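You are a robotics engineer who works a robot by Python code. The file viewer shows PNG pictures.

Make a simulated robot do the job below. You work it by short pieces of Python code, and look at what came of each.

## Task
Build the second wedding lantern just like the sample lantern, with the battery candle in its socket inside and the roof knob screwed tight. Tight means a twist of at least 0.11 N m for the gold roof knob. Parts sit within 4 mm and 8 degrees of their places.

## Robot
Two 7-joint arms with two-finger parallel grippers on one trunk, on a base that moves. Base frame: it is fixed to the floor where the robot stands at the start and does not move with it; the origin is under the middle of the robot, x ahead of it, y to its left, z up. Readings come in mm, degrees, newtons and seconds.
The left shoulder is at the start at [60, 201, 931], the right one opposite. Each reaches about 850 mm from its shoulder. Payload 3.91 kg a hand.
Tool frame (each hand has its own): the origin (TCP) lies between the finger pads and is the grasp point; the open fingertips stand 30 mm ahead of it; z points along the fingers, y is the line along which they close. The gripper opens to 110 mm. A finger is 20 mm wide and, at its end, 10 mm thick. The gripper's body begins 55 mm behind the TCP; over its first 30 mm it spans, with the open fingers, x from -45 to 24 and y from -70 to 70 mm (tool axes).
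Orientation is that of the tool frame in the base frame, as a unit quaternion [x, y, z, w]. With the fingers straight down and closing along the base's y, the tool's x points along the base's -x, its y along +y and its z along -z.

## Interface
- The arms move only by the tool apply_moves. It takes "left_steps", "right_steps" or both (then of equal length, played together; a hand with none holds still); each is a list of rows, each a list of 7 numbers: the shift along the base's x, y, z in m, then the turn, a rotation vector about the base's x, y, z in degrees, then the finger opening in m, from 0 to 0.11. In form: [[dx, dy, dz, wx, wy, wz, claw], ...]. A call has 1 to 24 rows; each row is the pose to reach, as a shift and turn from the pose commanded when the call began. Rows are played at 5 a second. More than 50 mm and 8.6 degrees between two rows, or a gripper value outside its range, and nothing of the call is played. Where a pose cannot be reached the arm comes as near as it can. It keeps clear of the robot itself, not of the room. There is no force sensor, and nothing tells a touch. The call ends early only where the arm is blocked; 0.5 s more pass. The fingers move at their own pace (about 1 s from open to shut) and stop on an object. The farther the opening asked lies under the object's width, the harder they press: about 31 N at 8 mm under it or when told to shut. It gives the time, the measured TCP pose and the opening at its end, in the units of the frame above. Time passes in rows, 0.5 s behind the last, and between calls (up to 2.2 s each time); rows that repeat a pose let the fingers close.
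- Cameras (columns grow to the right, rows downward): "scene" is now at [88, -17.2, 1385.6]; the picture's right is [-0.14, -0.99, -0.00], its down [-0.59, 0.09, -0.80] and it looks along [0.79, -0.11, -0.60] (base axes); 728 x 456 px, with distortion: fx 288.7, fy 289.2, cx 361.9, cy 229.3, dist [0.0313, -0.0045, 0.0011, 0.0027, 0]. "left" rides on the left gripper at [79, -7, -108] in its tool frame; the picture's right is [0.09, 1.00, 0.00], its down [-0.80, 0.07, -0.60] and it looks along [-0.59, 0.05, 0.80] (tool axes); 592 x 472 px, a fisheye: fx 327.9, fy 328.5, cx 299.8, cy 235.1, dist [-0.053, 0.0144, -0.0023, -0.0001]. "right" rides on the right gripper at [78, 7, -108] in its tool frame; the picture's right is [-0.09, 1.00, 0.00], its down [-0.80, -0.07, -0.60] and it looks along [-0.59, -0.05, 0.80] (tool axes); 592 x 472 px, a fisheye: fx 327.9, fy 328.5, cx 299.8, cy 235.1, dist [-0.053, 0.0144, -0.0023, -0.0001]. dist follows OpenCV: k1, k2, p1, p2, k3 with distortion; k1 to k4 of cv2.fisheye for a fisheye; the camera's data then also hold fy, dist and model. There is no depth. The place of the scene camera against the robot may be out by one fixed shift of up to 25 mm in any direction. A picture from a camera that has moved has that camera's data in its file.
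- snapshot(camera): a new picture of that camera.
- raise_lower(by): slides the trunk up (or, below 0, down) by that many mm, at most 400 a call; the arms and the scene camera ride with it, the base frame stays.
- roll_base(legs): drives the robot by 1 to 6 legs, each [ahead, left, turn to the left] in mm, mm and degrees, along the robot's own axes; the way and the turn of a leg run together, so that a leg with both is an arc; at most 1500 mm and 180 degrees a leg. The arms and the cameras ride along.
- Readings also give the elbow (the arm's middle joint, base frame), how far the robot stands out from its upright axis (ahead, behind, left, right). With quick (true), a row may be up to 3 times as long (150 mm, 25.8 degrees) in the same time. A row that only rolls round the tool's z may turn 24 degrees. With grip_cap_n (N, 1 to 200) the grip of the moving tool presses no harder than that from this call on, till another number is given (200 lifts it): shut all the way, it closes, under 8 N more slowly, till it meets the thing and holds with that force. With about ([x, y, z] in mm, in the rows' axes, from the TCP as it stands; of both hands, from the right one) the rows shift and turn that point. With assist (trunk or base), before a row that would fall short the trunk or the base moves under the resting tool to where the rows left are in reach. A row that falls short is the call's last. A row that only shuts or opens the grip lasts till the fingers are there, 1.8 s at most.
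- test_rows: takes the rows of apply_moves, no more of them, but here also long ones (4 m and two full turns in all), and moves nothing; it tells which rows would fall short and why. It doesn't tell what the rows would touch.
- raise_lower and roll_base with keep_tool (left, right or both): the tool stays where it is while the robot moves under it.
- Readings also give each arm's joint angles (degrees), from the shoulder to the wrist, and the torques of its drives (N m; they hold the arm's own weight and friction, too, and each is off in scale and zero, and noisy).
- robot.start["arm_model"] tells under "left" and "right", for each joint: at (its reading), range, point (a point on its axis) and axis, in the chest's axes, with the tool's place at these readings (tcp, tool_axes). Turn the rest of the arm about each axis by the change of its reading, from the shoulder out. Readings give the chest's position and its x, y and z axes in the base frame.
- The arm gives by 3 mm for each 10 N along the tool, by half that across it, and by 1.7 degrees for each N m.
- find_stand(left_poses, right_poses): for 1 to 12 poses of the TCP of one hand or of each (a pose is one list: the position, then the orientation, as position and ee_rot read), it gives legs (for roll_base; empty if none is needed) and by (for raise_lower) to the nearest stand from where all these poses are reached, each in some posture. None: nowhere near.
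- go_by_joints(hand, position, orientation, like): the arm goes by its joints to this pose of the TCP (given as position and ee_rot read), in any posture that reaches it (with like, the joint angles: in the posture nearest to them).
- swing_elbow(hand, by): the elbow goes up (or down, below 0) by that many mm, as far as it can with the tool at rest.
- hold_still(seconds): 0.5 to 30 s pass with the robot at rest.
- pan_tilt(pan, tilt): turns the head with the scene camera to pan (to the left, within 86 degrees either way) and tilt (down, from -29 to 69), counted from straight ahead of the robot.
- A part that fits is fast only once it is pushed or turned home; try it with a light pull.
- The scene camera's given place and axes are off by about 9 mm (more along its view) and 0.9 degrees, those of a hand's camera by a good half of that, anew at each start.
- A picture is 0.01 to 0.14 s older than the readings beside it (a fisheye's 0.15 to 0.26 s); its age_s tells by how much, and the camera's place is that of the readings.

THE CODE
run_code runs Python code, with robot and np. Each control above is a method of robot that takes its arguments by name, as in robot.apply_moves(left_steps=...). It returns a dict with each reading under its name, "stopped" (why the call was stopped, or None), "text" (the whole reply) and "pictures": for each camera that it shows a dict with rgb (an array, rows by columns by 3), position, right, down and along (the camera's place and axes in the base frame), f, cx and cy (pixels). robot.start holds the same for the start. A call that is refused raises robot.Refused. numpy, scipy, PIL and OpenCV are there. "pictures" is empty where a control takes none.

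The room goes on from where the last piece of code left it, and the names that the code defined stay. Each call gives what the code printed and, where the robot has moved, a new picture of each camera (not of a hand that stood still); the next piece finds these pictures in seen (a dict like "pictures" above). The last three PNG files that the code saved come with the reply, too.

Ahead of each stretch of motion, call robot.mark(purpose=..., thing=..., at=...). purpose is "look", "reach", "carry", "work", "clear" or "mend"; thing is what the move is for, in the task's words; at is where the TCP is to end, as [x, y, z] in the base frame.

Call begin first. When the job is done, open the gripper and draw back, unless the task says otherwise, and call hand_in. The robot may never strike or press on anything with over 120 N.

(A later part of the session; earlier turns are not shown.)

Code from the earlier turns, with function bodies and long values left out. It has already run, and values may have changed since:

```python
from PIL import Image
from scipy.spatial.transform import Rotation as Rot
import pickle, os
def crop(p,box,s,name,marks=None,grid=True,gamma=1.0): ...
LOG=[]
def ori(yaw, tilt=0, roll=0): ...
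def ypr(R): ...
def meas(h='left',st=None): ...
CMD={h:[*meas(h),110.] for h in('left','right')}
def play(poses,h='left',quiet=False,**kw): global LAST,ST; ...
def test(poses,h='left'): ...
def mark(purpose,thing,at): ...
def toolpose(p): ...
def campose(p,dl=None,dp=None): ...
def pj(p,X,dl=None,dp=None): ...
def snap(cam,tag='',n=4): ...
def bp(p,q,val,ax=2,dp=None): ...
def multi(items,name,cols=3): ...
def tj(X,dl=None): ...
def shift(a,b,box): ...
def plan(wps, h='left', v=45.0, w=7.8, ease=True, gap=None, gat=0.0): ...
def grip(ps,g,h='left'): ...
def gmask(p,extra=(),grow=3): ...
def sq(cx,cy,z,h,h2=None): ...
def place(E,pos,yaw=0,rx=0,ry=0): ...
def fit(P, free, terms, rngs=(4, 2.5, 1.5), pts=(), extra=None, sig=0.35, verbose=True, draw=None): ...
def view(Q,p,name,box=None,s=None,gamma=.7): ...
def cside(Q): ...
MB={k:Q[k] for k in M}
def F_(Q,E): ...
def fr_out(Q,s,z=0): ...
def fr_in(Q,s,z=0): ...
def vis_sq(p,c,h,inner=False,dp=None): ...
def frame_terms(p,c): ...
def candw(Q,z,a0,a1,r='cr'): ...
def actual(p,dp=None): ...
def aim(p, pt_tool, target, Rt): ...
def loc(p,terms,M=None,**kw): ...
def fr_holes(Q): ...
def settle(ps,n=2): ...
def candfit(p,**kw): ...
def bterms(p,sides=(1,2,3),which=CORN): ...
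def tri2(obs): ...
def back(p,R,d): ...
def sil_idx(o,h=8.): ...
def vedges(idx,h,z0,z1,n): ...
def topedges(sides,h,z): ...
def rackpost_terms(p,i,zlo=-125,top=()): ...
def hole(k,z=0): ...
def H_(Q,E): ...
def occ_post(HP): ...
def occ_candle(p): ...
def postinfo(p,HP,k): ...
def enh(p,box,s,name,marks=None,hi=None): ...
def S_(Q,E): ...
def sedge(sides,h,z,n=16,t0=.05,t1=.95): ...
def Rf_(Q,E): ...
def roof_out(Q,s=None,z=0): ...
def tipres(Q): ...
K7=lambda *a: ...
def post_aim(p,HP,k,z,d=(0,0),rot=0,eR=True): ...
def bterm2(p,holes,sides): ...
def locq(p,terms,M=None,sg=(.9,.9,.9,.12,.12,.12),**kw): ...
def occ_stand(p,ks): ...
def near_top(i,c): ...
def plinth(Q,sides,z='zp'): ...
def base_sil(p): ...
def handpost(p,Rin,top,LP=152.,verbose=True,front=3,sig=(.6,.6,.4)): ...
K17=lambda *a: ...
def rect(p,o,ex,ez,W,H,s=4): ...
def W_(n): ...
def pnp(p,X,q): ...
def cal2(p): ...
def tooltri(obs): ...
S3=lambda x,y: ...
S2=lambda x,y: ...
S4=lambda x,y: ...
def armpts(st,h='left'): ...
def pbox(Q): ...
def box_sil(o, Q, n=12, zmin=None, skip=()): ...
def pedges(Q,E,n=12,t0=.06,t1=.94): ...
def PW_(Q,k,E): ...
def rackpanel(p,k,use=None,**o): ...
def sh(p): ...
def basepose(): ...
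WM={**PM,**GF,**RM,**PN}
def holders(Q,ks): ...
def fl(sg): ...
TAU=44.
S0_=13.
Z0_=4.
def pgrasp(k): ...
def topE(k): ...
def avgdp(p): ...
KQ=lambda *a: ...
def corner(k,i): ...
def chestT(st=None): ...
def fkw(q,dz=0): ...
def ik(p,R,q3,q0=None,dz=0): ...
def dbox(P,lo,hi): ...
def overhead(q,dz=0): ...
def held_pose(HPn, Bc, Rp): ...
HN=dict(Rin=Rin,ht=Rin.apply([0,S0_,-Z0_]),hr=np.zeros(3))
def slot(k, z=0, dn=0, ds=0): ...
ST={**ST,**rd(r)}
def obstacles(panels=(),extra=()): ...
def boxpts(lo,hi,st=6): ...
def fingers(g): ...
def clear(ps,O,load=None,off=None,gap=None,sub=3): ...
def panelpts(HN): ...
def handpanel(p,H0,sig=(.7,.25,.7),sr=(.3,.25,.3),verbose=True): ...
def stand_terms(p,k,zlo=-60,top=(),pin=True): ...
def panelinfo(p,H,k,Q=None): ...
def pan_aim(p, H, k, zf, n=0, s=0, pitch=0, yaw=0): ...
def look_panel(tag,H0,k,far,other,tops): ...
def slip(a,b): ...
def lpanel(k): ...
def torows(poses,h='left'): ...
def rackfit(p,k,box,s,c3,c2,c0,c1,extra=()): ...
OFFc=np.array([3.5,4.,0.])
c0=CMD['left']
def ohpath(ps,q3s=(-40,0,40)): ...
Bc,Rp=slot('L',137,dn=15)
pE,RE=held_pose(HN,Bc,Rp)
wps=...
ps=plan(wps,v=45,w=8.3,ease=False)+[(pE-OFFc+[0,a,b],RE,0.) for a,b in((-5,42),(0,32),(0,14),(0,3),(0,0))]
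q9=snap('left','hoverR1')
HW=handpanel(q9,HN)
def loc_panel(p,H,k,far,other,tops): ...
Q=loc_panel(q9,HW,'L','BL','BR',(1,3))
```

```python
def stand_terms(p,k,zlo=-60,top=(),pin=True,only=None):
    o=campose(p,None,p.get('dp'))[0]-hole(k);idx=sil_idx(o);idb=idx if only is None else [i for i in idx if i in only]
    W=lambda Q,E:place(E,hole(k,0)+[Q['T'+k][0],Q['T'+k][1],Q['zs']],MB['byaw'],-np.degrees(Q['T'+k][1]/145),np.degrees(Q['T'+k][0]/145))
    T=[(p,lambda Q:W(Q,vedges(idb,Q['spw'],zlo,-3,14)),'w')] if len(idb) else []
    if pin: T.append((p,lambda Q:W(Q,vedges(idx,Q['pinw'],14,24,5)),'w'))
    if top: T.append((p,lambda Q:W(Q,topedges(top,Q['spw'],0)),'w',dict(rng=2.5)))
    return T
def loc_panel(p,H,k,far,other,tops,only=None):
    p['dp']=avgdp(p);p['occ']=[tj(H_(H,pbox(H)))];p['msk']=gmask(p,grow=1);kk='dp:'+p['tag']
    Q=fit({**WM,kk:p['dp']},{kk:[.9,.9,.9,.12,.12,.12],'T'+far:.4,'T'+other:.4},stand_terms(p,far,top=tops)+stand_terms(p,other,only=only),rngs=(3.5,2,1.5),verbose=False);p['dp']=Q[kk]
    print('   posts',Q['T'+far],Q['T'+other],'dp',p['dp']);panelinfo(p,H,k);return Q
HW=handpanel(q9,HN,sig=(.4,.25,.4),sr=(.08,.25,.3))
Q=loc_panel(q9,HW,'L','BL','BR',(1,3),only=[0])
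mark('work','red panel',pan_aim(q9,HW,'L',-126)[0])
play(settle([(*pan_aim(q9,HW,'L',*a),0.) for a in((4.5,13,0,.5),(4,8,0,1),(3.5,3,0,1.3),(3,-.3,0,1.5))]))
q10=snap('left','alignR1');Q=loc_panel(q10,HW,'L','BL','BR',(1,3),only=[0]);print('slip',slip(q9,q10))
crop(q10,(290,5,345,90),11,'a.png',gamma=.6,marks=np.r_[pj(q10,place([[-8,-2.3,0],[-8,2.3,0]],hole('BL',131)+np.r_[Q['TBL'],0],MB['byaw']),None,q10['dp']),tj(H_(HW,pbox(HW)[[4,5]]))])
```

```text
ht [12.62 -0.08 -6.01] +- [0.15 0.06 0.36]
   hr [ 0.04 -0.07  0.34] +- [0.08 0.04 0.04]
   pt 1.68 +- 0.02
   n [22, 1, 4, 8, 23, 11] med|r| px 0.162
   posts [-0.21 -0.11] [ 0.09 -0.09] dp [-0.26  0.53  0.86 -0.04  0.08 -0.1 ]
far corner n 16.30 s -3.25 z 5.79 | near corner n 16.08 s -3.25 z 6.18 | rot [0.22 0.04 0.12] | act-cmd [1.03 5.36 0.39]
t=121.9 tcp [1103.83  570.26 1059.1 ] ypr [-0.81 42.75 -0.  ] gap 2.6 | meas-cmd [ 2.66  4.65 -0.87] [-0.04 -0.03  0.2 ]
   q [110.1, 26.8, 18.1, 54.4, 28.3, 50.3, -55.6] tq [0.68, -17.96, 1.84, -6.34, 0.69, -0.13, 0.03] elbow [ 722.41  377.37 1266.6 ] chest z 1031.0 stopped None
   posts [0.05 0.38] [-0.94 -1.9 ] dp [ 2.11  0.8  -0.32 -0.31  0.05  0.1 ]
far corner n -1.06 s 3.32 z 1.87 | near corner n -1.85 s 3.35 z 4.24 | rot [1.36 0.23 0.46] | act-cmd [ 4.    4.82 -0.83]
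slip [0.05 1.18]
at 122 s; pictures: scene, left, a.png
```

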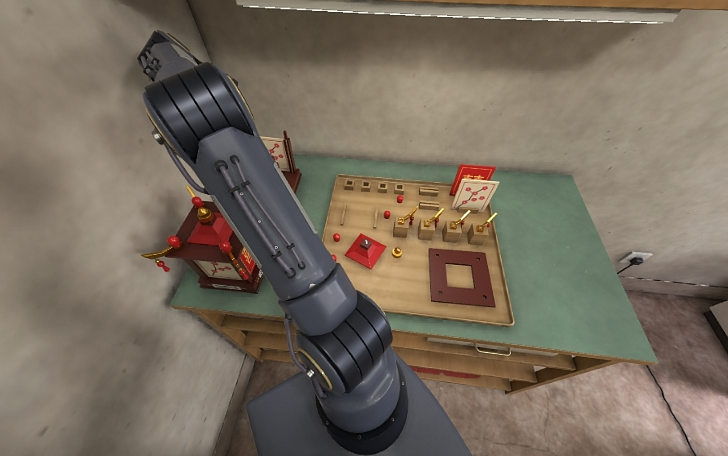

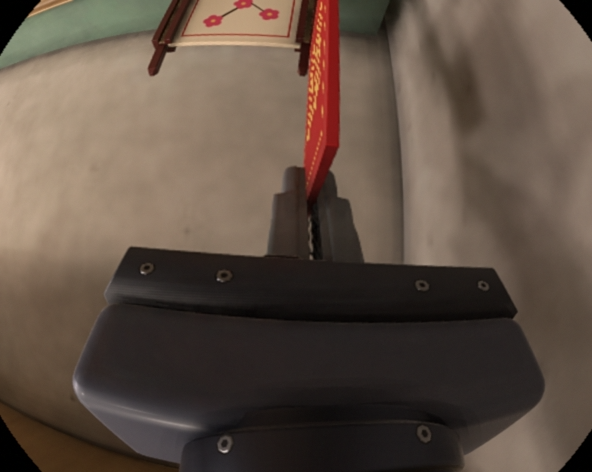

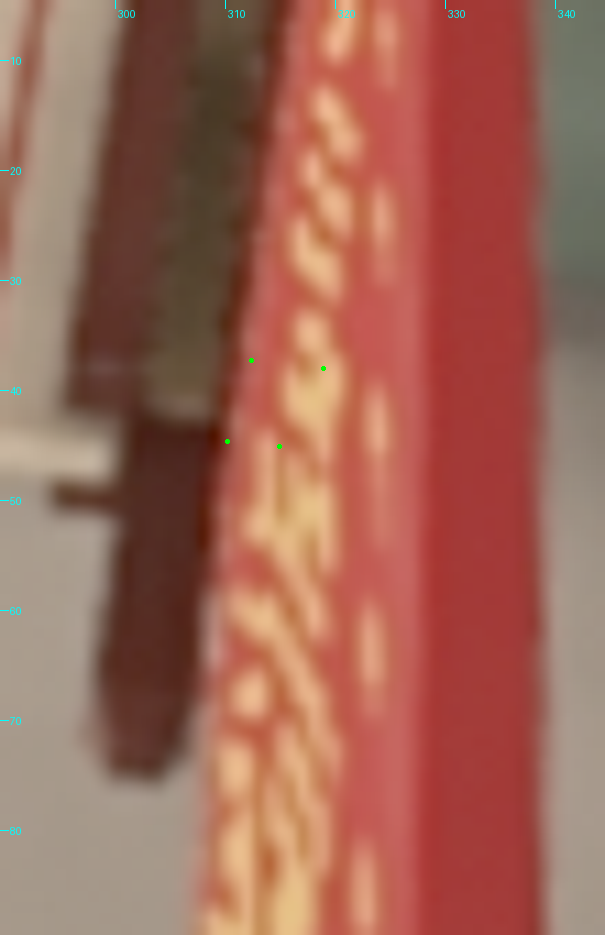

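```python
q10['dp']=avgdp(q10)
crop(q10,(135,0,345,110),7,'a.png',gamma=.6,marks=np.concatenate([pj(q10,np.r_[place(sq(0,0,0,8),hole(k,131),MB['byaw']),[hole(k,161)]],None,q10['dp']) for k in('BL','BR')]))
for k,a,b in(('BL',(286.8,75),(302.3,75.3)),('BR',(140.5,76.3),(152,75.5))): print(k,bp(q9,a,953.5,dp=q9['dp']),bp(q10,b,953.5,dp=q10['dp']))
s6=snap('scene','pushed');crop(s6,(230,100,330,220),8,'b.png',gamma=.7)
```

```text
BL [1140.17  570.95  953.5 ] [1139.7   564.12  953.5 ]
BR [1137.2  462.3  953.5] [1138.33  457.71  953.5 ]
at 122 s; pictures: a.png, b.png
```

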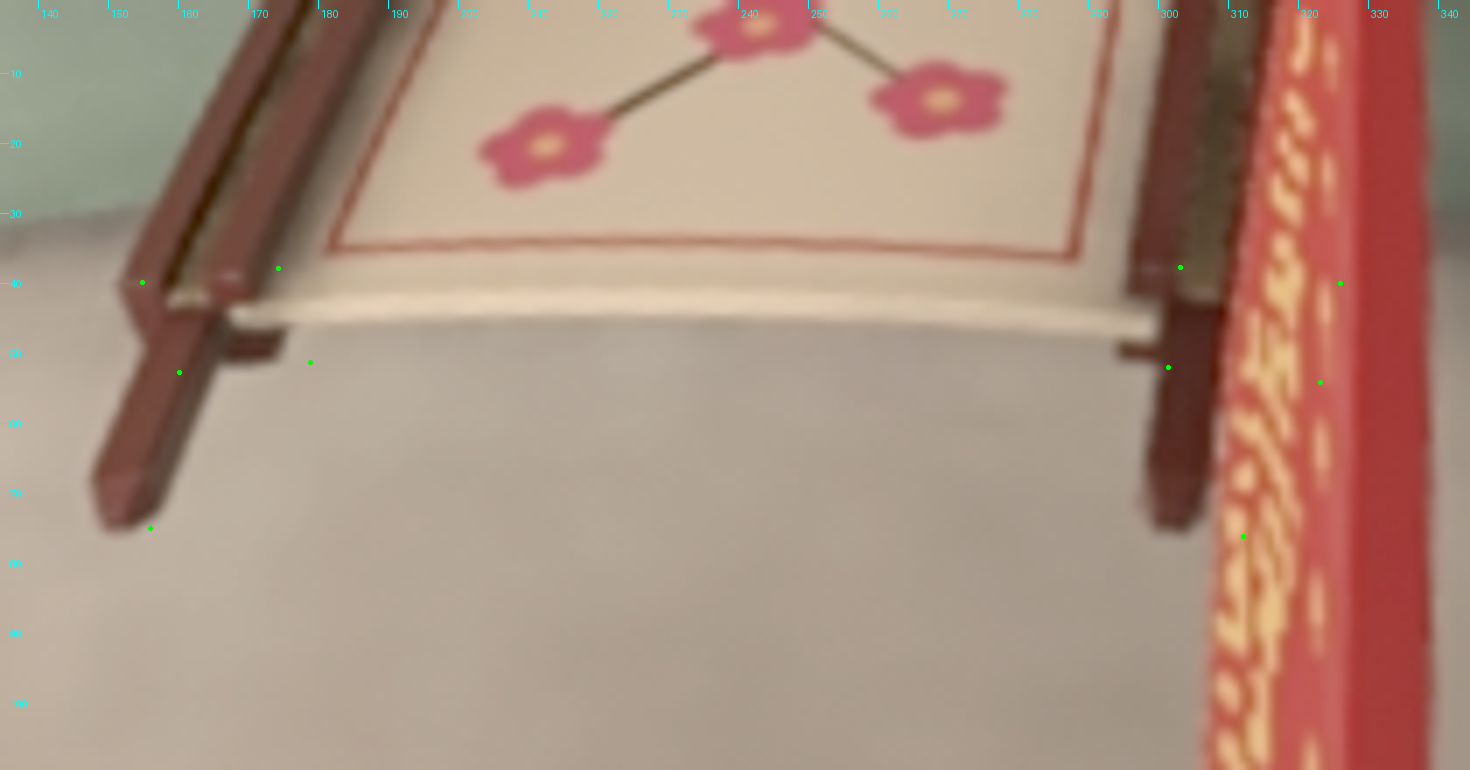

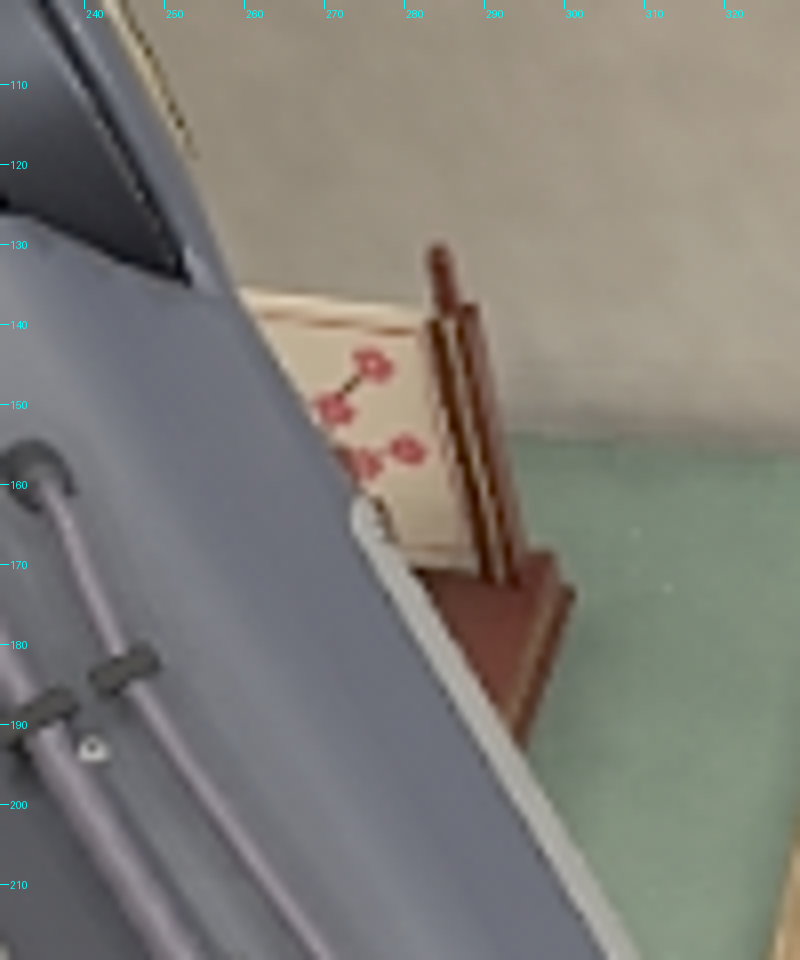

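```python
mark('mend','red panel',pan_aim(q9,HW,'L',3,9,-2,1.5)[0])
play(settle([(*pan_aim(q9,HW,'L',*a),0.) for a in((3,2.5,0,1.5),(3,5.5,0,1.5),(3,8,-.5,1.5),(3,9.5,-2,1.5))]))
q11=snap('left','backoffR1');print('slip',slip(q9,q11))
HW2=handpanel(q11,HN,sig=(.6,.25,.6),sr=(.4,.25,.3))
Q=loc_panel(q11,HW2,'L','BL','BR',(1,3),only=[0])
Q['_v']+=HW2['_v'];view(Q,q11,'a.png',box=(135,0,350,180),s=6.5)
s7=snap('scene','backoff');print('base shift in scene px',shift(s6,s7,(286,165,305,195)))
```

```text
t=123.2 tcp [1101.96  580.67 1060.3 ] ypr [-1.01 42.69 -0.19] gap 2.6 | meas-cmd [2.64 5.23 0.33] [-0.23  0.04  0.  ]
   q [110.7, 28.0, 18.1, 52.2, 28.6, 51.8, -56.0] tq [1.31, -17.51, 1.22, -6.7, 0.53, -0.47, 0.05] elbow [ 728.16  385.76 1260.8 ] chest z 1031.0 stopped None
slip [0.06 1.41]
   ht [13.2   0.02 -5.89] +- [0.24 0.08 0.54]
   hr [ 0.79 -0.03  0.46] +- [0.21 0.04 0.05]
   pt 1.68 +- 0.02
   n [22, 1, 4, 8, 24, 10] med|r| px 0.224
   posts [0.15 0.67] [-0.86 -1.6 ] dp [ 1.46 -0.95  0.27 -0.25  0.07  0.03]
far corner n 8.50 s -2.14 z 1.38 | near corner n 7.75 s -2.06 z 5.26 | rot [2.22 0.44 0.44] | act-cmd [ 2.88  4.98 -0.17]
base shift in scene px [-0.85  2.68]
at 123 s; pictures: scene, left, a.png
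```

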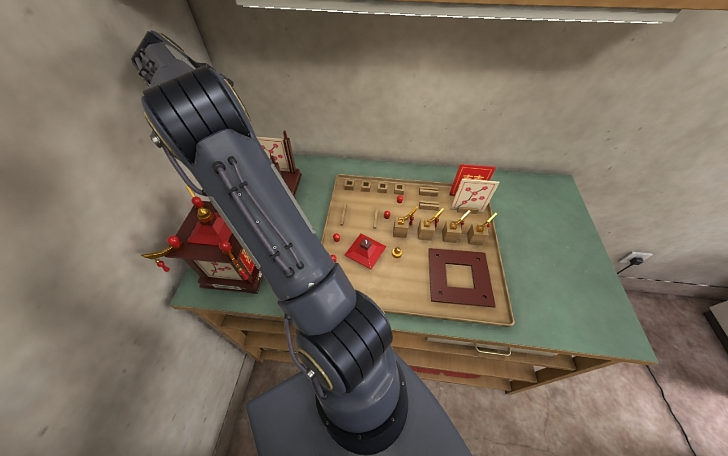

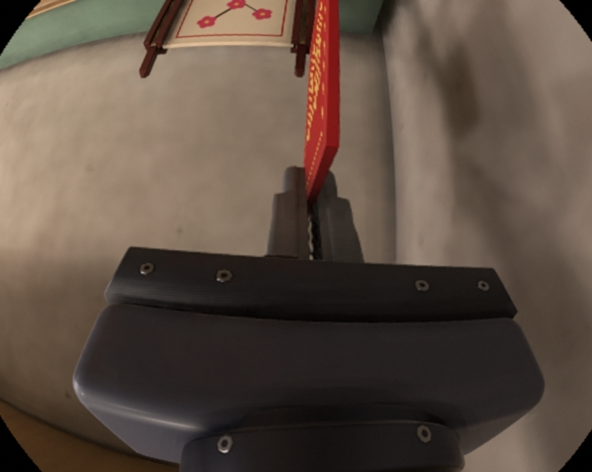

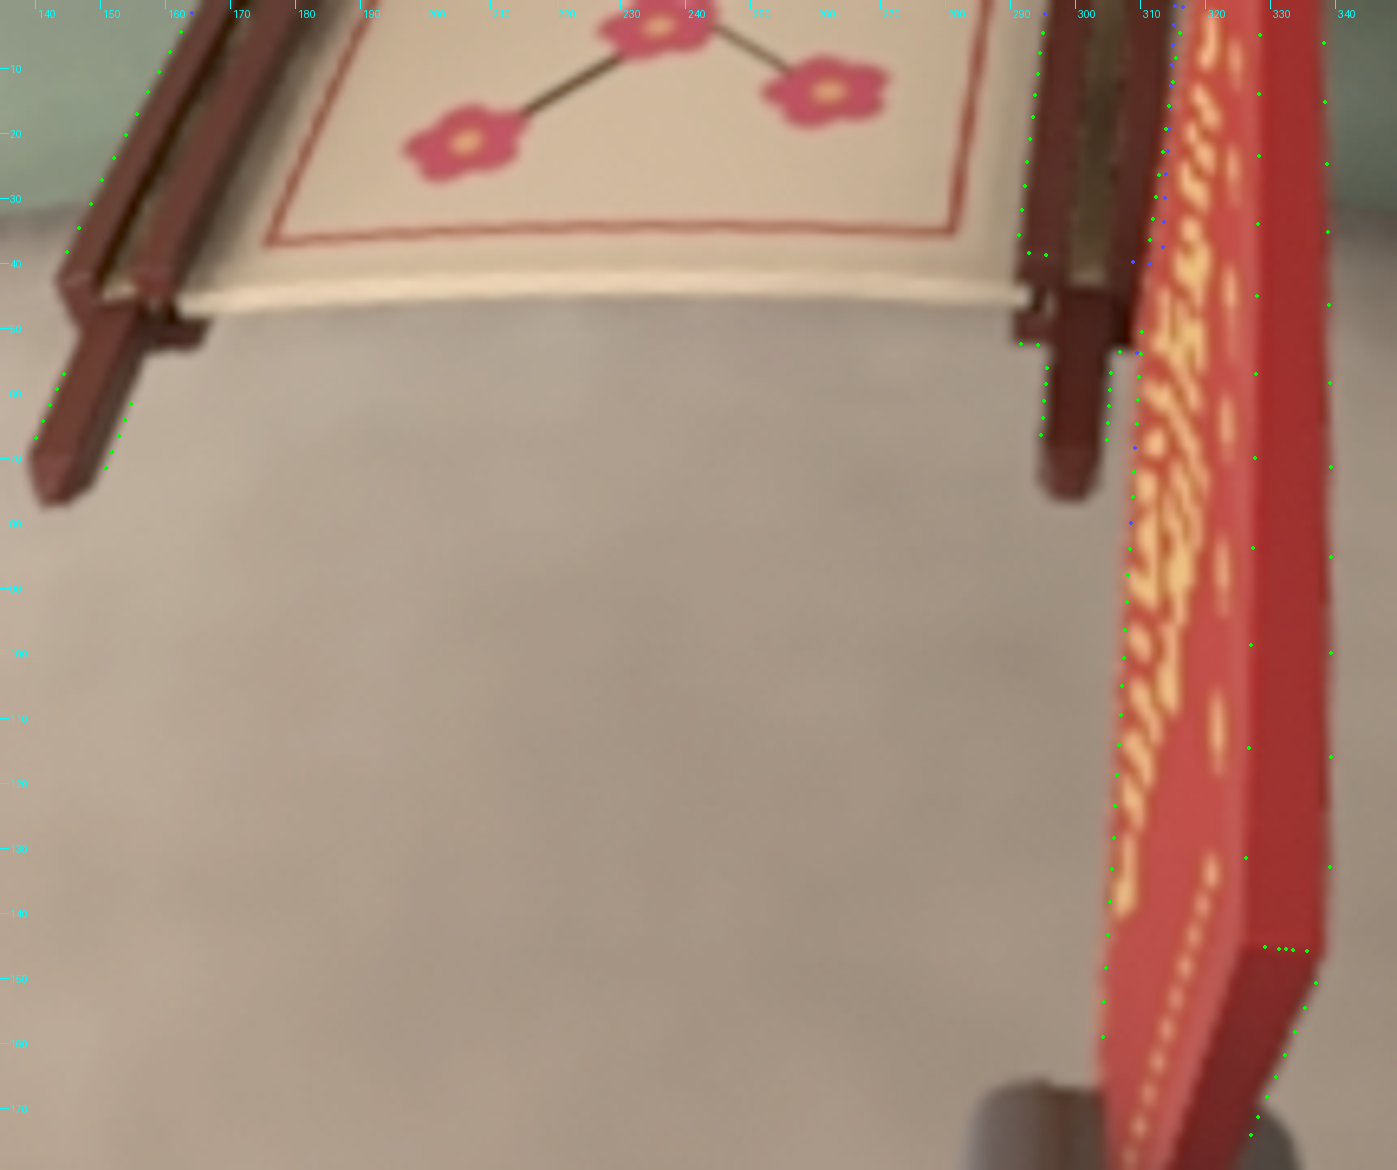

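```python
def loc_free(p,H,far,other,tops,only):
    p['dp']=avgdp(p);kk='dp:'+p['tag']
    Q=fit({**WM,kk:p['dp']},{kk:[.6,.6,.6,.1,.1,.1],'T'+far:3,'T'+other:3},stand_terms(p,far,top=tops)+stand_terms(p,other,only=only,top=()),rngs=(5,2,1.5),verbose=False)
    print(p['tag'],'posts',Q['T'+far],Q['T'+other],'dp',Q[kk]);return Q
for p in(q9,q11): loc_free(p,HW,'BL','BR',(1,3),[0])
for p,a,b in((q9,(286.8,75),(140.5,76.3)),(q11,(299,76.5),(143,77.3))): print(bp(p,a,953.5,dp=avgdp(p)),bp(p,b,953.5,dp=avgdp(p)))
sb=LOG[[i for i,p in enumerate(LOG) if p['tag']=='pushed'][0]]
multi([(s6,(265,120,315,200),10),(s7,(265,120,315,200),10)],'a.png',cols=2)
print(shift(s6,s7,(296,165,306,184)),shift(s6,s7,(278,126,292,146)))
```

```text
hoverR1 posts [-0.63 -0.18] [ 3.47 -2.11] dp [ 0.09  0.32  0.06 -0.01  0.05 -0.07]
backoffR1 posts [-0.34  0.53] [ 1.84 -4.59] dp [ 0.32 -1.32  0.69 -0.13  0.   -0.07]
[1140.15  570.69  953.5 ] [1137.27  462.76  953.5 ]
[1139.82  572.62  953.5 ] [1138.15  459.64  953.5 ]
[-0.12  0.04] [-0.19  0.11]
at 123 s; pictures: a.png
```

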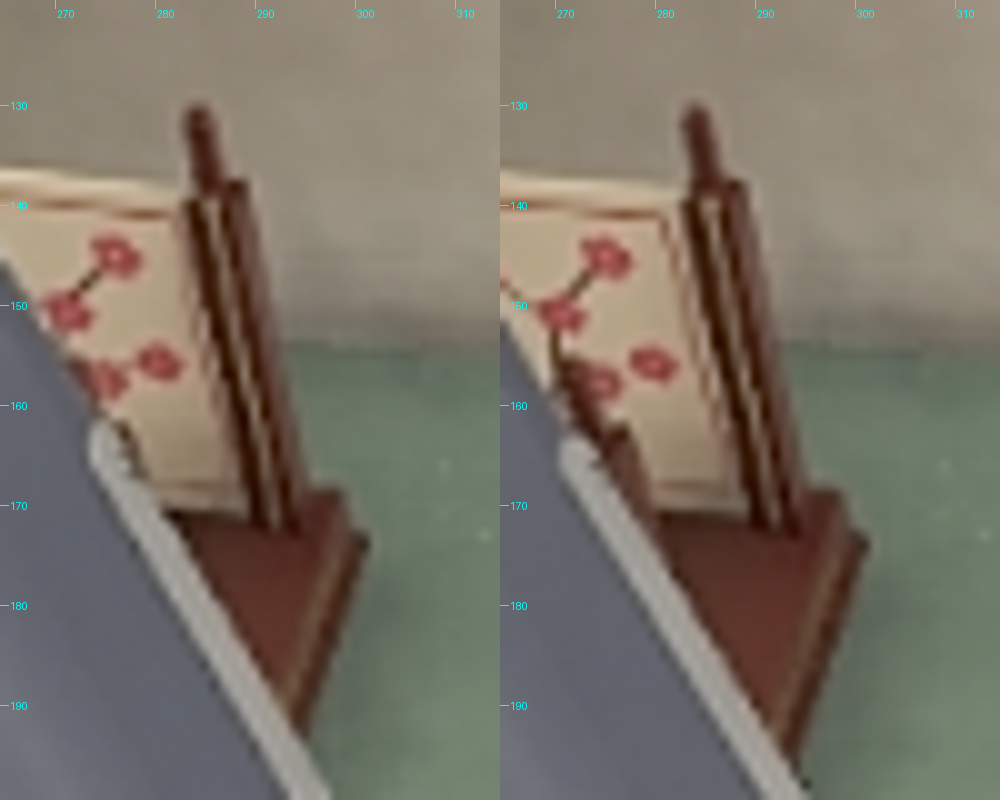

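```python
print(sorted(os.listdir('.'))[:50])
print([(p['tag'],p['cam']) for p in LOG if p['cam']=='scene'])
```

```text
['.link', '.mark', '.new', '.shown', 'a.png', 'b.png', 'c.png', 'd.png', 'now.json', 'pics', 'printed.txt']
[('start', 'scene'), ('raised', 'scene'), ('stand', 'scene'), ('stand-pan', 'scene'), ('toCandle1', 'scene'), ('candleGrip', 'scene'), ('post4', 'scene'), ('pushed', 'scene'), ('backoff', 'scene')]
at 123 s; pictures: none, as the robot has not moved
```

```python
fs=sorted(os.listdir('pics'),key=lambda f:os.path.getmtime('pics/'+f));print(len(fs),fs[-12:])
```

```text
712 ['161_left.json', '134_left.json', '274_left.png', '298_scene.json', '031_right.json', '082_scene.json', '120_left.json', '267_left.json', '279_left.json', '061_left.png', '084_left.png', '017_right.png']
at 123 s; pictures: none, as the robot has not moved
```

```python
fs=sorted(f for f in os.listdir('pics') if f.endswith('scene.png'))[-22:]
for f in fs:
    a=dict(rgb=np.array(Image.open('pics/'+f).convert('RGB')))
    try: print(f,'base',shift(a,s7,(296,165,306,184)),'pin',shift(a,s7,(279,126,291,137)),'tray',shift(a,s7,(420,240,520,330)))
    except Exception as e: print(f,'-')
```

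```text
255_scene.png -
259_scene.png base [1.27 0.56] pin [3.95 5.27] tray [0.12 0.09]
261_scene.png base [1.28 0.55] pin [4.51 7.93] tray [0.15 0.11]
268_scene.png -
274_scene.png base [0.11 0.12] pin [1.52 1.15] tray [ 0.01 -0.02]
280_scene.png base [0.15 0.16] pin [0.86 0.88] tray [ 0.02 -0.01]
287_scene.png base [0.15 0.24] pin [0.86 0.62] tray [ 0.04 -0.  ]
290_scene.png -
298_scene.png -
301_scene.png -
303_scene.png -
309_scene.png base [-0.01 -0.01] pin [1.33 0.86] tray [-0.01  0.  ]
315_scene.png base [-0.12  0.05] pin [-0.18  0.23] tray [-0.05 -0.01]
316_scene.png base [-0.1   0.06] pin [-0.09  0.5 ] tray [-0.05 -0.  ]
317_scene.png base [-0.11  0.02] pin [-0.11  0.52] tray [-0.05 -0.01]
318_scene.png base [-0.14  0.05] pin [-0.18  0.1 ] tray [-0.05 -0.01]
319_scene.png base [-0.11  0.05] pin [-0.1   0.56] tray [-0.05 -0.01]
325_scene.png base [ 0.01 -0.02] pin [-0.   -0.02] tray [-0. -0.]
326_scene.png base [-0.02 -0.01] pin [0.01 0.01] tray [ 0. -0.]
327_scene.png base [0.   0.03] pin [ 0.01 -0.  ] tray [0. 0.]
328_scene.png base [ 0.02 -0.01] pin [0.   0.03] tray [ 0. -0.]
329_scene.png base [ 0.   -0.02] pin [ 0.01 -0.02] tray [ 0.01 -0.  ]
at 123 s; pictures: none, as the robot has not moved
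```

```python
def offavg(ps): 
    o=[x for p in ps for x in (toolpose(p)[0]-p['cmd'][0],meas('left',p['rd'])[0]-p['cmd'][0])];return np.mean(o,0),np.std(o,0)
print(offavg([q9,q10,q11]))
def loc_panel(p,H,k,far,other,tops,only=None,recent=(),sT=(.6,2.5)):
    d0=avgdp(p);sg=.7
    if recent: d0[:3]=p['cmd'][0]+offavg([p]+list(recent))[0]-toolpose(p)[0];sg=.5
    p['dp']=d0;p['occ']=[tj(H_(H,pbox(H)))];p['msk']=gmask(p,grow=1);kk='dp:'+p['tag']
    T=stand_terms(p,far,top=tops)+(stand_terms(p,other,only=only) if other else [])
    Q=fit({**WM,kk:p['dp']},{kk:[sg,sg,sg,.1,.1,.1],'T'+far:sT[0],**({'T'+other:sT[1]} if other else {})},T,rngs=(4.5,2,1.5),verbose=False);p['dp']=Q[kk]
    Bc,Rp=slot(k);tf=Rp.inv().apply(np.r_[Q['T'+far],0]);print('   far post n',round(tf[0],2),'s',round(-tf[1],2),'other',Q['T'+other] if other else '');panelinfo(p,H,k);Q['tf']=(tf[0],-tf[1]);return Q
Q=loc_panel(q11,HW,'L','BL',None,(1,3),recent=[q9,q10],sT=(1.,2))
nf=Q['tf'][0]
ps=[(*pan_aim(q11,HW,'L',*a),0.) for a in((20,9,-.5,.7),(33,7,-.3,0),(35,2,-.3,0),(34,nf,-.3,0),(28,nf,-.3,0),(20,nf,-.3,0),(10,nf,-.3,.6),(5,nf,-.3,1.1),(3,nf,-.3,1.2))]
mark('work','red panel',pan_aim(q11,HW,'L',-126)[0])
play(settle(ps))
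q12=snap('left','alignR1b');Q=loc_panel(q12,HW,'L','BL',None,(1,3),recent=[q9,q10,q11],sT=(1.,2));print('slip',slip(q11,q12))
crop(q12,(290,5,345,90),11,'a.png',gamma=.6,marks=np.r_[pj(q12,place([[-8,-2.3,0],[-8,2.3,0]],hole('BL',131)+np.r_[Q['TBL'],0],MB['byaw']),None,q12['dp']),tj(H_(HW,pbox(HW)[[4,5]]))])
```

```text
(array([ 2.09,  4.97, -0.44]), array([0.59, 0.58, 0.38]))
   far post n 0.38 s -0.2 other 
far corner n 8.09 s -0.52 z 2.52 | near corner n 7.67 s -0.49 z 4.90 | rot [1.36 0.25 0.25] | act-cmd [ 2.17  4.36 -0.17]
t=125.5 tcp [1100.96  572.33 1060.6 ] ypr [-0.98 42.96  0.24] gap 2.6 | meas-cmd [1.92 5.01 0.24] [-0.04 -0.07  0.28]
   q [110.3, 26.5, 17.9, 54.8, 29.0, 50.1, -56.3] tq [1.1, -18.02, 1.4, -6.62, 0.58, -0.39, 0.02] elbow [ 725.73  377.62 1265.3 ] chest z 1031.0 stopped None
   far post n 0.15 s 0.36 other 
far corner n 0.90 s -0.27 z 2.64 | near corner n 0.57 s -0.25 z 4.68 | rot [ 1.17 -0.19  0.19] | act-cmd [ 2.13  4.31 -0.56]
slip [-0.04 -0.88]
at 126 s; pictures: scene, left, a.png
```

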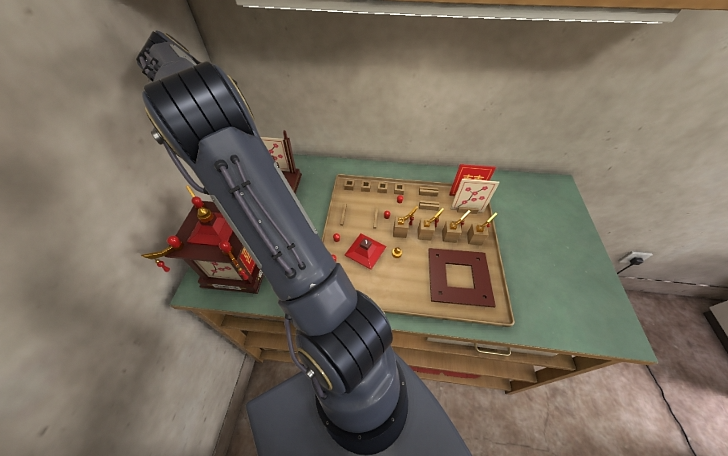

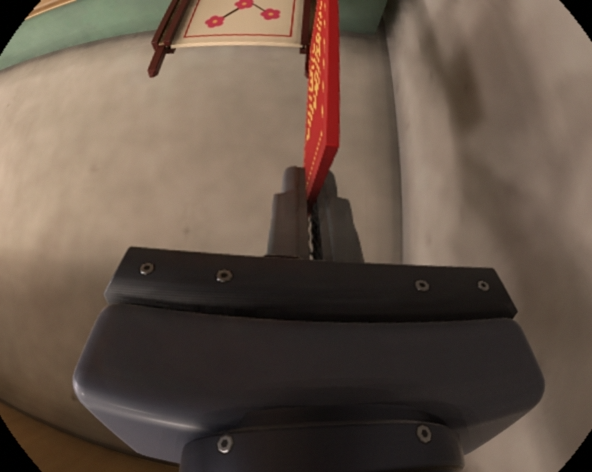

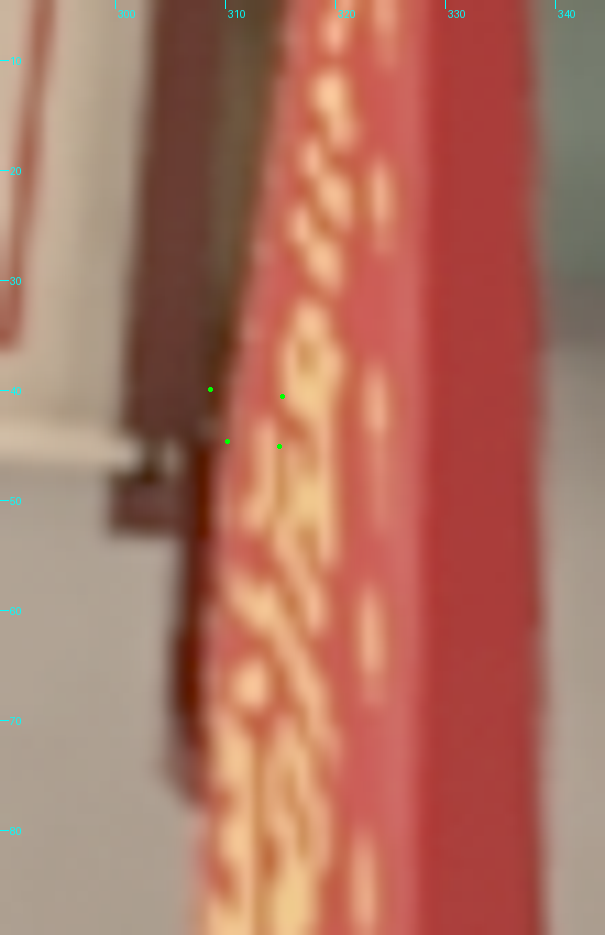

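```python
nf=Q['tf'][0]-.1
def dip(p,H,k,nf,yaw=0,s=0): return [(*pan_aim(p,H,k,*a,yaw=yaw),0.) for a in((1.5,nf,s-.3,1.3),(-1.5,nf,s-.3,1.4),(-2.5,nf,s+.1,.8),(-3.5,nf,s+.2,0),(-6,nf,s+.2,0))]
play(settle(dip(q12,HW,'L',nf)))
q13=snap('left','startR1');Q=loc_panel(q13,HW,'L','BL',None,(1,3),sT=(1.,2));print('slip',slip(q12,q13))
crop(q13,(290,5,345,90),11,'a.png',gamma=.6)
```

```text
t=127.0 tcp [1099.47  571.95 1051.7 ] ypr [-1.4  43.76 -0.29] gap 2.6 | meas-cmd [2.7  4.89 0.7 ] [-0.38  0.3   0.05]
   q [111.6, 26.8, 19.1, 56.7, 31.0, 48.6, -59.0] tq [0.71, -17.35, 1.52, -7.14, 0.49, -0.49, 0.07] elbow [ 722.27  381.62 1266.4 ] chest z 1031.0 stopped None
   far post n -0.81 s 0.13 other 
far corner n -1.23 s -0.80 z -5.84 | near corner n -0.88 s -0.80 z -5.26 | rot [ 0.34  0.28 -0.2 ] | act-cmd [ 1.9   3.82 -0.19]
slip [-0.   -0.17]
at 127 s; pictures: scene, left, a.png
```

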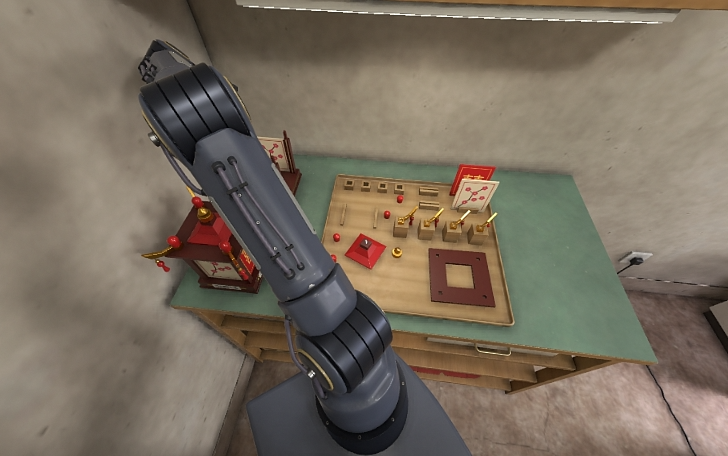

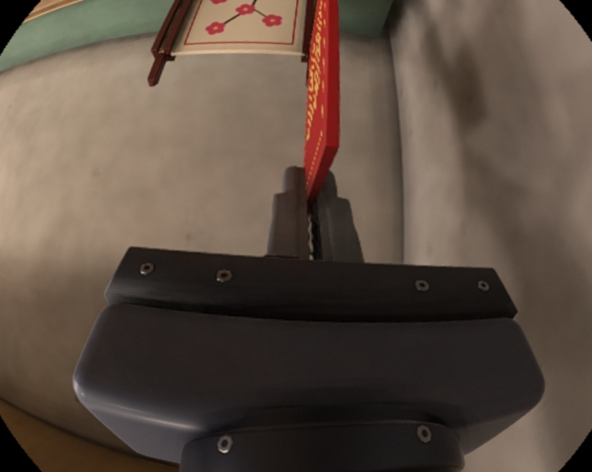

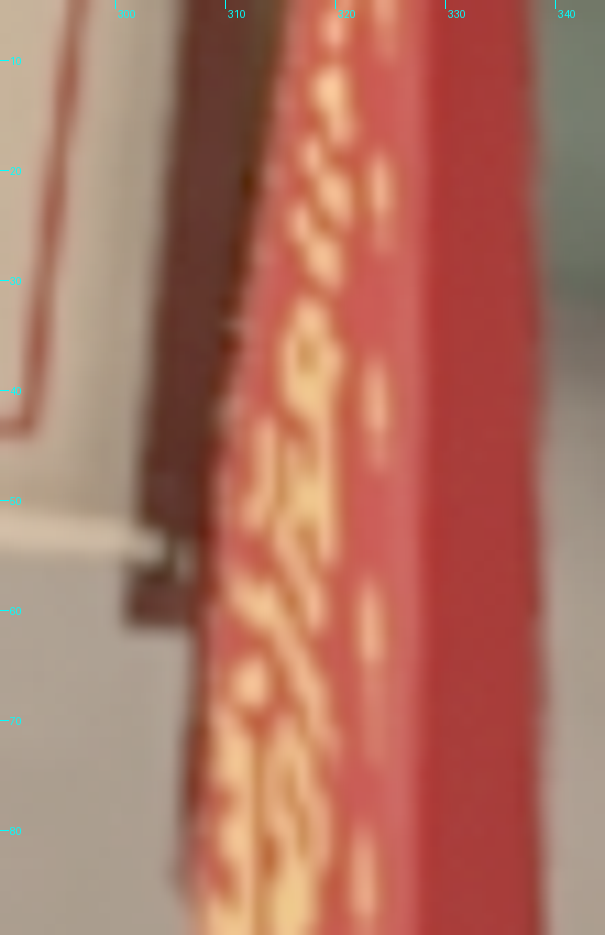

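```python
import inspect
print(pan_aim(q12,HW,'L',-6,0.5,0.7,0)[0],CMD['left'][0])
ps=[(*pan_aim(q12,HW,'L',z,0.5,0.7,0),0.) for z in (-14,-26,-40,-50)]
mark('carry','red panel',pan_aim(q12,HW,'L',-127,0.5,0.7,0)[0])
play(ps)
d=meas()[0]-CMD['left'][0];print(d)
if d[2]<2.5:
    ps=[(*pan_aim(q12,HW,'L',z,0.5,0.7,0),0.) for z in (-66,-84,-102,-116,-124,-127)]
    play(ps);print(meas()[0]-CMD['left'][0])
```

```text
[1097.28  567.51 1051.  ] [1096.77  567.06 1051.  ]
t=128.2 tcp [1099.17  572.58 1006.8 ] ypr [-1.4  43.76 -0.29] gap 2.6 | meas-cmd [ 1.89  5.08 -0.2 ] [-0.38  0.3   0.05]
   q [112.0, 29.5, 20.2, 60.6, 32.8, 43.2, -63.6] tq [1.13, -18.03, 1.89, -6.57, 0.49, -0.36, 0.08] elbow [ 724.97  392.22 1253.3 ] chest z 1031.0 stopped None
[ 1.89  5.08 -0.2 ]
t=129.7 tcp [1099.54  573.2   930.  ] ypr [-1.25 43.5  -0.29] gap 2.6 | meas-cmd [ 2.26  5.7  -0.  ] [-0.37  0.56  0.2 ]
   q [113.7, 36.2, 24.8, 64.4, 33.1, 34.5, -69.8] tq [0.94, -19.48, 2.51, -6.25, 0.51, -0.43, 0.03] elbow [ 732.5  417.3 1227.1] chest z 1030.6 stopped None
[ 2.26  5.7  -0.  ]
at 130 s; pictures: scene, left
```

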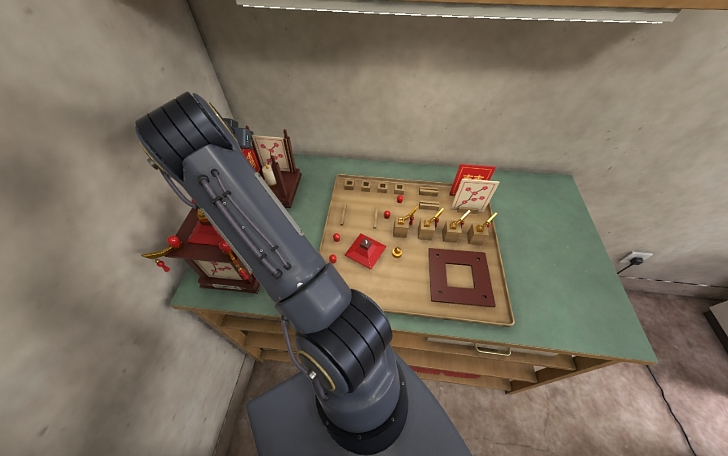

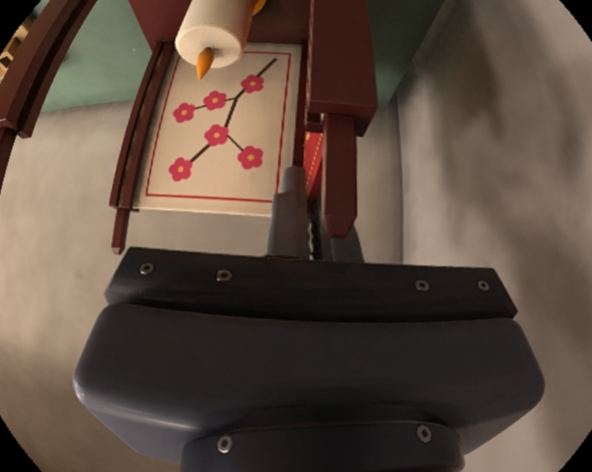

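```python
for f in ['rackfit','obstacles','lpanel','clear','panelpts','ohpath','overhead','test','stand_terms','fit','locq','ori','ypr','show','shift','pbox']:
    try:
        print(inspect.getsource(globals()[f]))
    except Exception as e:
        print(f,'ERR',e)
print({k:(np.round(v,2).tolist() if not isinstance(v,Rot) else 'R') for k,v in WM.items() if not k.startswith('dp:')})
print(S0_,Z0_,TAU,HN,HW)
print([ (p['tag'],np.round(p['cmd'][0]).tolist(),np.round(ypr(p['cmd'][1])).tolist()) for p in LOG if p.get('cmd')][-32:])
```

```text
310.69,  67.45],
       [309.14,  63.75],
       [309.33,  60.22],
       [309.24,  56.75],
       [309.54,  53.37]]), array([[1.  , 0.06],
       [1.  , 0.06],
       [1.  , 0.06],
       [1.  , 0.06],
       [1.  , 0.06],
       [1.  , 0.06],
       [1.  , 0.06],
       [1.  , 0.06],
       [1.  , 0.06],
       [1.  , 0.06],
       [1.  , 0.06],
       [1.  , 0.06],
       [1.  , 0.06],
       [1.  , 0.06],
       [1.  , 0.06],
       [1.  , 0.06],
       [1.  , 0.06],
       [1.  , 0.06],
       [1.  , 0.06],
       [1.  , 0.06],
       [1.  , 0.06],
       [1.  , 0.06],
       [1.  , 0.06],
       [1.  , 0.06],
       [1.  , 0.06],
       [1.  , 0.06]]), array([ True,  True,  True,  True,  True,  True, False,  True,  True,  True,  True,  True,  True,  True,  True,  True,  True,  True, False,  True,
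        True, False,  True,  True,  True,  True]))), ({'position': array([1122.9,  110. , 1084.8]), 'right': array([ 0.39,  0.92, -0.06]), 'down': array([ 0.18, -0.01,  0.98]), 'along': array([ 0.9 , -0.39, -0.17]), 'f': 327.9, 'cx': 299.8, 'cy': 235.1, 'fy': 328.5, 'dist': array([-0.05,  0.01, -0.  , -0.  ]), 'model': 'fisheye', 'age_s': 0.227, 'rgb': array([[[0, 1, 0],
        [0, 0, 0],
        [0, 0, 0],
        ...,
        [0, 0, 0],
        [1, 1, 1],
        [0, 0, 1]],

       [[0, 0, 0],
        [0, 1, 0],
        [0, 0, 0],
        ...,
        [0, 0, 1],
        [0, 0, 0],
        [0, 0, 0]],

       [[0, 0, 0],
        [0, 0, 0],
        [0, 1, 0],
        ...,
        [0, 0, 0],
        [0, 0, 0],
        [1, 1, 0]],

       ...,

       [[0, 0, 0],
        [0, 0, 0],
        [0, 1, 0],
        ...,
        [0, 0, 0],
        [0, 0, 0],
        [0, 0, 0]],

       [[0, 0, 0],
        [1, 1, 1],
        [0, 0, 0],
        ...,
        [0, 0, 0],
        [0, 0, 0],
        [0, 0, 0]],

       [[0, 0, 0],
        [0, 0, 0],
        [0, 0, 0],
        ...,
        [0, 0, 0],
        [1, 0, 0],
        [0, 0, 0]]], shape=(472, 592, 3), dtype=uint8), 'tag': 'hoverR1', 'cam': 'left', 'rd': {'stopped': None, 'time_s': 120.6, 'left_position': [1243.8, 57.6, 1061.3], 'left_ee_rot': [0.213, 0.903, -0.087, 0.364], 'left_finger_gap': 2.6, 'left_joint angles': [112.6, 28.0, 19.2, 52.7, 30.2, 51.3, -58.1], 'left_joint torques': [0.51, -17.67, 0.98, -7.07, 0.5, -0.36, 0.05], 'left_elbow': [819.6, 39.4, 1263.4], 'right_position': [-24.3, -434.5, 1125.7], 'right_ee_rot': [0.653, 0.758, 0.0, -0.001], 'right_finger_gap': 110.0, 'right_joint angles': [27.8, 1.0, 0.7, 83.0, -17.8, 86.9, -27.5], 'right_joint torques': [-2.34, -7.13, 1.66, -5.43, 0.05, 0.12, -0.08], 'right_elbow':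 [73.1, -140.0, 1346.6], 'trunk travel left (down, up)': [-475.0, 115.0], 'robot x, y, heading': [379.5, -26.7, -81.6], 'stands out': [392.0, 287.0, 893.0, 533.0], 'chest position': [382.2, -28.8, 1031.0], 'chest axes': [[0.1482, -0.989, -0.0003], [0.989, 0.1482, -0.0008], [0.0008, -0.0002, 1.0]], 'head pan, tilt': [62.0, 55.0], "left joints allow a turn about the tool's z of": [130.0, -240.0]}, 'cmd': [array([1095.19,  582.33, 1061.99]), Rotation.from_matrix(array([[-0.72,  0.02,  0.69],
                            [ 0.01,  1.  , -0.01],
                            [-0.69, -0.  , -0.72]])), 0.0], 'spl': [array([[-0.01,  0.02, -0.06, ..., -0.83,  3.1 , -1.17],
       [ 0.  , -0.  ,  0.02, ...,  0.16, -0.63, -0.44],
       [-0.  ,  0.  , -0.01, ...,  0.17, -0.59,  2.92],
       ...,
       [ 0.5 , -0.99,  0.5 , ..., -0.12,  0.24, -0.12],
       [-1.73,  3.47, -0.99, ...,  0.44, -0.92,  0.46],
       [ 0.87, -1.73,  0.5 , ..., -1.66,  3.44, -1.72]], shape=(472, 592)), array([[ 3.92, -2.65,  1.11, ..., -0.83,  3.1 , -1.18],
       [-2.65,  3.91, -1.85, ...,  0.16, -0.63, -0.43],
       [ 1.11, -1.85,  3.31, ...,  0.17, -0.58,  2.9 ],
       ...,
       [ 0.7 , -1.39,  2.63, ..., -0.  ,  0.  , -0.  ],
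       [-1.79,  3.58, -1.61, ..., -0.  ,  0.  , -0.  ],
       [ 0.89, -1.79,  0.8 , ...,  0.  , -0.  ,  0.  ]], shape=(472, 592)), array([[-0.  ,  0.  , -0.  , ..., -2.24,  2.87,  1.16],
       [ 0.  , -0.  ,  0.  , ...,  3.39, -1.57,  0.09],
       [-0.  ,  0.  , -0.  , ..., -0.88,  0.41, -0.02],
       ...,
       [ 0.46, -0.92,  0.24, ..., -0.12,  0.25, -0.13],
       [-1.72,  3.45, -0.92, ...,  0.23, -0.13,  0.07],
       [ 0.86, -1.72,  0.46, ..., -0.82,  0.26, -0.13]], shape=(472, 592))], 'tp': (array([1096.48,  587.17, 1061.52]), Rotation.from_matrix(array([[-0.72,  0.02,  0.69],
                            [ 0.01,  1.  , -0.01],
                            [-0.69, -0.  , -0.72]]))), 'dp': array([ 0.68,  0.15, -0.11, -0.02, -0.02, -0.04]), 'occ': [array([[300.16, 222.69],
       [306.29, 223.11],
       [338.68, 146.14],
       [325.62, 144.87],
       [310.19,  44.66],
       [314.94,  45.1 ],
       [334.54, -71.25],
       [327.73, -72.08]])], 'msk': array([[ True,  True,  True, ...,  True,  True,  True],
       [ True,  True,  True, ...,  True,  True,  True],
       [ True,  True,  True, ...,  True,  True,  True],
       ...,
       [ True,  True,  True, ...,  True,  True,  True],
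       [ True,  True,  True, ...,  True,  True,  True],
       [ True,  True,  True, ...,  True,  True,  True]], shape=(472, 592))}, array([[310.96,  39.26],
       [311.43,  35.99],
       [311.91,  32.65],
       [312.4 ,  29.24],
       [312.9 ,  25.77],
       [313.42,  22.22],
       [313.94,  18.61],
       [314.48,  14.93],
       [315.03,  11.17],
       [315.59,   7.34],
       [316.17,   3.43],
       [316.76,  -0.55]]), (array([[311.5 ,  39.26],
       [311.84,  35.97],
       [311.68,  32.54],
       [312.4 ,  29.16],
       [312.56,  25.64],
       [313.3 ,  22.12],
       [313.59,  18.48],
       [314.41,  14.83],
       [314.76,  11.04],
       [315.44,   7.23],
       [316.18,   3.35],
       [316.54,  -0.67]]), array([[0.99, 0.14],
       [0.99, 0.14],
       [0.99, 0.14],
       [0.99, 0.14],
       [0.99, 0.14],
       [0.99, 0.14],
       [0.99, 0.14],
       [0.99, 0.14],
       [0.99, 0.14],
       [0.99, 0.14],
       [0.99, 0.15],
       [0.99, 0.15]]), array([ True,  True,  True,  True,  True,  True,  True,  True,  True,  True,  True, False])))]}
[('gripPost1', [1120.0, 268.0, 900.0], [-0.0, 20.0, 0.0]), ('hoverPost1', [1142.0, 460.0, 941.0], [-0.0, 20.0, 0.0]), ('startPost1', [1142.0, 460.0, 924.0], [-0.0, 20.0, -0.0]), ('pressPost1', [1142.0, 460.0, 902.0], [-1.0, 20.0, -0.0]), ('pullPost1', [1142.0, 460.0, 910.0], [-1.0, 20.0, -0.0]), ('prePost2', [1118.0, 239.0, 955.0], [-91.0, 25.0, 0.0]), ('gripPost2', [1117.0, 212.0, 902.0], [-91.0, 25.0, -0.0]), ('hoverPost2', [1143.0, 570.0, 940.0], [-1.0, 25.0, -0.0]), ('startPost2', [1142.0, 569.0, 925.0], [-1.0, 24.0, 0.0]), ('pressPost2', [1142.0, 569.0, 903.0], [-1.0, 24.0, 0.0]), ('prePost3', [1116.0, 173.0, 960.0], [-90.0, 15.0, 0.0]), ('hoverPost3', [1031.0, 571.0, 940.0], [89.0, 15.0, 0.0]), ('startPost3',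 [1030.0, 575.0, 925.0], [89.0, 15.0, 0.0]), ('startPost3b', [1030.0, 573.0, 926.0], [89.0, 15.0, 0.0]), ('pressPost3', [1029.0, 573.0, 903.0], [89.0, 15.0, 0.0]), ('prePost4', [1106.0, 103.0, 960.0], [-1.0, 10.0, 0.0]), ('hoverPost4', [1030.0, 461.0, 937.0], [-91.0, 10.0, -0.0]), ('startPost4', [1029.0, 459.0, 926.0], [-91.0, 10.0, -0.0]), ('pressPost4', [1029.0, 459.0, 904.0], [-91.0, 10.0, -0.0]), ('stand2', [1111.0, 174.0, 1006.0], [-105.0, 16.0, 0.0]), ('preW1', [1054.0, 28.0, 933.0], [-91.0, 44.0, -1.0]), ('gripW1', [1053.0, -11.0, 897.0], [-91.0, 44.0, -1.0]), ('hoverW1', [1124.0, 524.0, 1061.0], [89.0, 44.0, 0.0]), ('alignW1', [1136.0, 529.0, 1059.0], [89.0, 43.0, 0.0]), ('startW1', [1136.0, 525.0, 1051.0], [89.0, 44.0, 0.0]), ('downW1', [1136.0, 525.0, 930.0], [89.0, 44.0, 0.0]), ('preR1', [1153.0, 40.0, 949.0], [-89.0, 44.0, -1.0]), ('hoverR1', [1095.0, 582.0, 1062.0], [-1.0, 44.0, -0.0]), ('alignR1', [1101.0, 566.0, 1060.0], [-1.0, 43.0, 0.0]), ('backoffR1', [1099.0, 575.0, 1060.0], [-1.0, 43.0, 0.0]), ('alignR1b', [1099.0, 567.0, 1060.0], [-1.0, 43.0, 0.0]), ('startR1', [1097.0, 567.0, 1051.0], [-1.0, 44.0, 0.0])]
at 130 s; pictures: none, as the robot has not moved
```

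```python
print({k:(np.round(v,2).tolist()) for k,v in WM.items() if not k.startswith('dp:') and not k.startswith('_') and not isinstance(v,(Rot,list,dict))})
print(S0_,Z0_,TAU,{k:(v.as_matrix().round(2).tolist() if isinstance(v,Rot) else v) for k,v in HN.items()},HW['ht'],HW['hr'])
```

```text
{'b': [1084.6, 516.54, 791.99], 'byaw': -0.89, 'hp': 54.99, 'hh': 8.29, 'hb': 71.66, 'ro': 22.68, 'ri': 19.33, 'rz': 4.94, 'pz': 915.16, 'pw': 7.69, 'pinw': 3.4, 'P0': [1116.82, 269.15, -0.45, 0.11, -0.22], 'P1': [1115.63, 213.94, -0.65, -0.34, -0.38], 'P2': [1114.62, 159.23, 0.74, 0.02, 0.07], 'P3': [1114.1, 104.2, -1.83, -0.1, -0.07], 'hq': 75.0, 'zp': -20.0, 'f': [819.52, -62.08, 770.2], 'fyaw': 0.33, 'fo': 77.97, 'fi': 35.04, 'ft': 6.37, 'fp': 55.08, 'fh': 4.05, 'r': [869.1, 192.92, 772.17], 'ryaw': -25.9, 'rh': 42.88, 'pt': 1.78, 'pwid': 50.04, 'ph': 129.0, 'ptop': 894.24, 'W1': [1054.87, 8.14, -0.84, 1.02], 'W2': [1053.34, -109.81, -1.72, -0.33], 'R1': [1115.63, 8.81, -0.66, 0.58], 'R2': [1113.0, -112.0, -0.7, 0.6], 'H0': [1116.34, 268.74], 'Hd': [-1.21, -55.02], 'Hz': 782.85, 'hi': 8.77, 'zs': 131.0, 'spw': 7.85, 'TFR': [0.0, 0.0], 'TBR': [0.0, 0.0], 'TBL': [0.0, 0.0], 'TFL': [0.0, 0.0]}
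13.0 4.0 44.0 {'Rin': [[-0.0, 0.72, -0.69], [1.0, 0.0, -0.0], [0.0, -0.69, -0.72]], 'ht': array([12.13,  0.  , -6.15]), 'hr': array([0., 0., 0.])} [12.62 -0.08 -6.01] [ 0.04 -0.07  0.34]
at 130 s; pictures: none, as the robot has not moved
```

```python
p0,R0,_=CMD['left']
pg,Rg,Rp_=pgrasp('R2');print(pg,ypr(Rg))
pre=back(pg,Rg,55)-OFFc*[.5,.5,0]
w1=back(p0,R0,40)+[0,0,10]
ps_open=grip([],24)
CMD_save=list(CMD['left']);CMD['left'][2]=24.
ps=plan([(w1,R0),(w1+[-8,-25,48],ori(-8,42)),((1070,400,1030),ori(-40,42)),((1095,130,985),ori(-85,44)),(pre,Rg)])
O=obstacles(('R2','W2'),[lpanel('B'),lpanel('L')])
clear(ps[1:],O,gap=24);ohpath(ps);CMD['left']=CMD_save
test(ps_open+ps);print(OFFc,pre)
```

```text
[1112.88 -125.    898.24] [-90.7  44.   -0.6]
clearance {'hand': (20.4, 'row', 0, 'obst', 7), 'fingers': (6.8, 'row', 0, 'obst', 28)}
overhead [100, 101, 102]
20 rows: every row is in reach
[3.5 4.  0. ] [1112.01  -88.8   937.8 ]
at 130 s; pictures: scene
```

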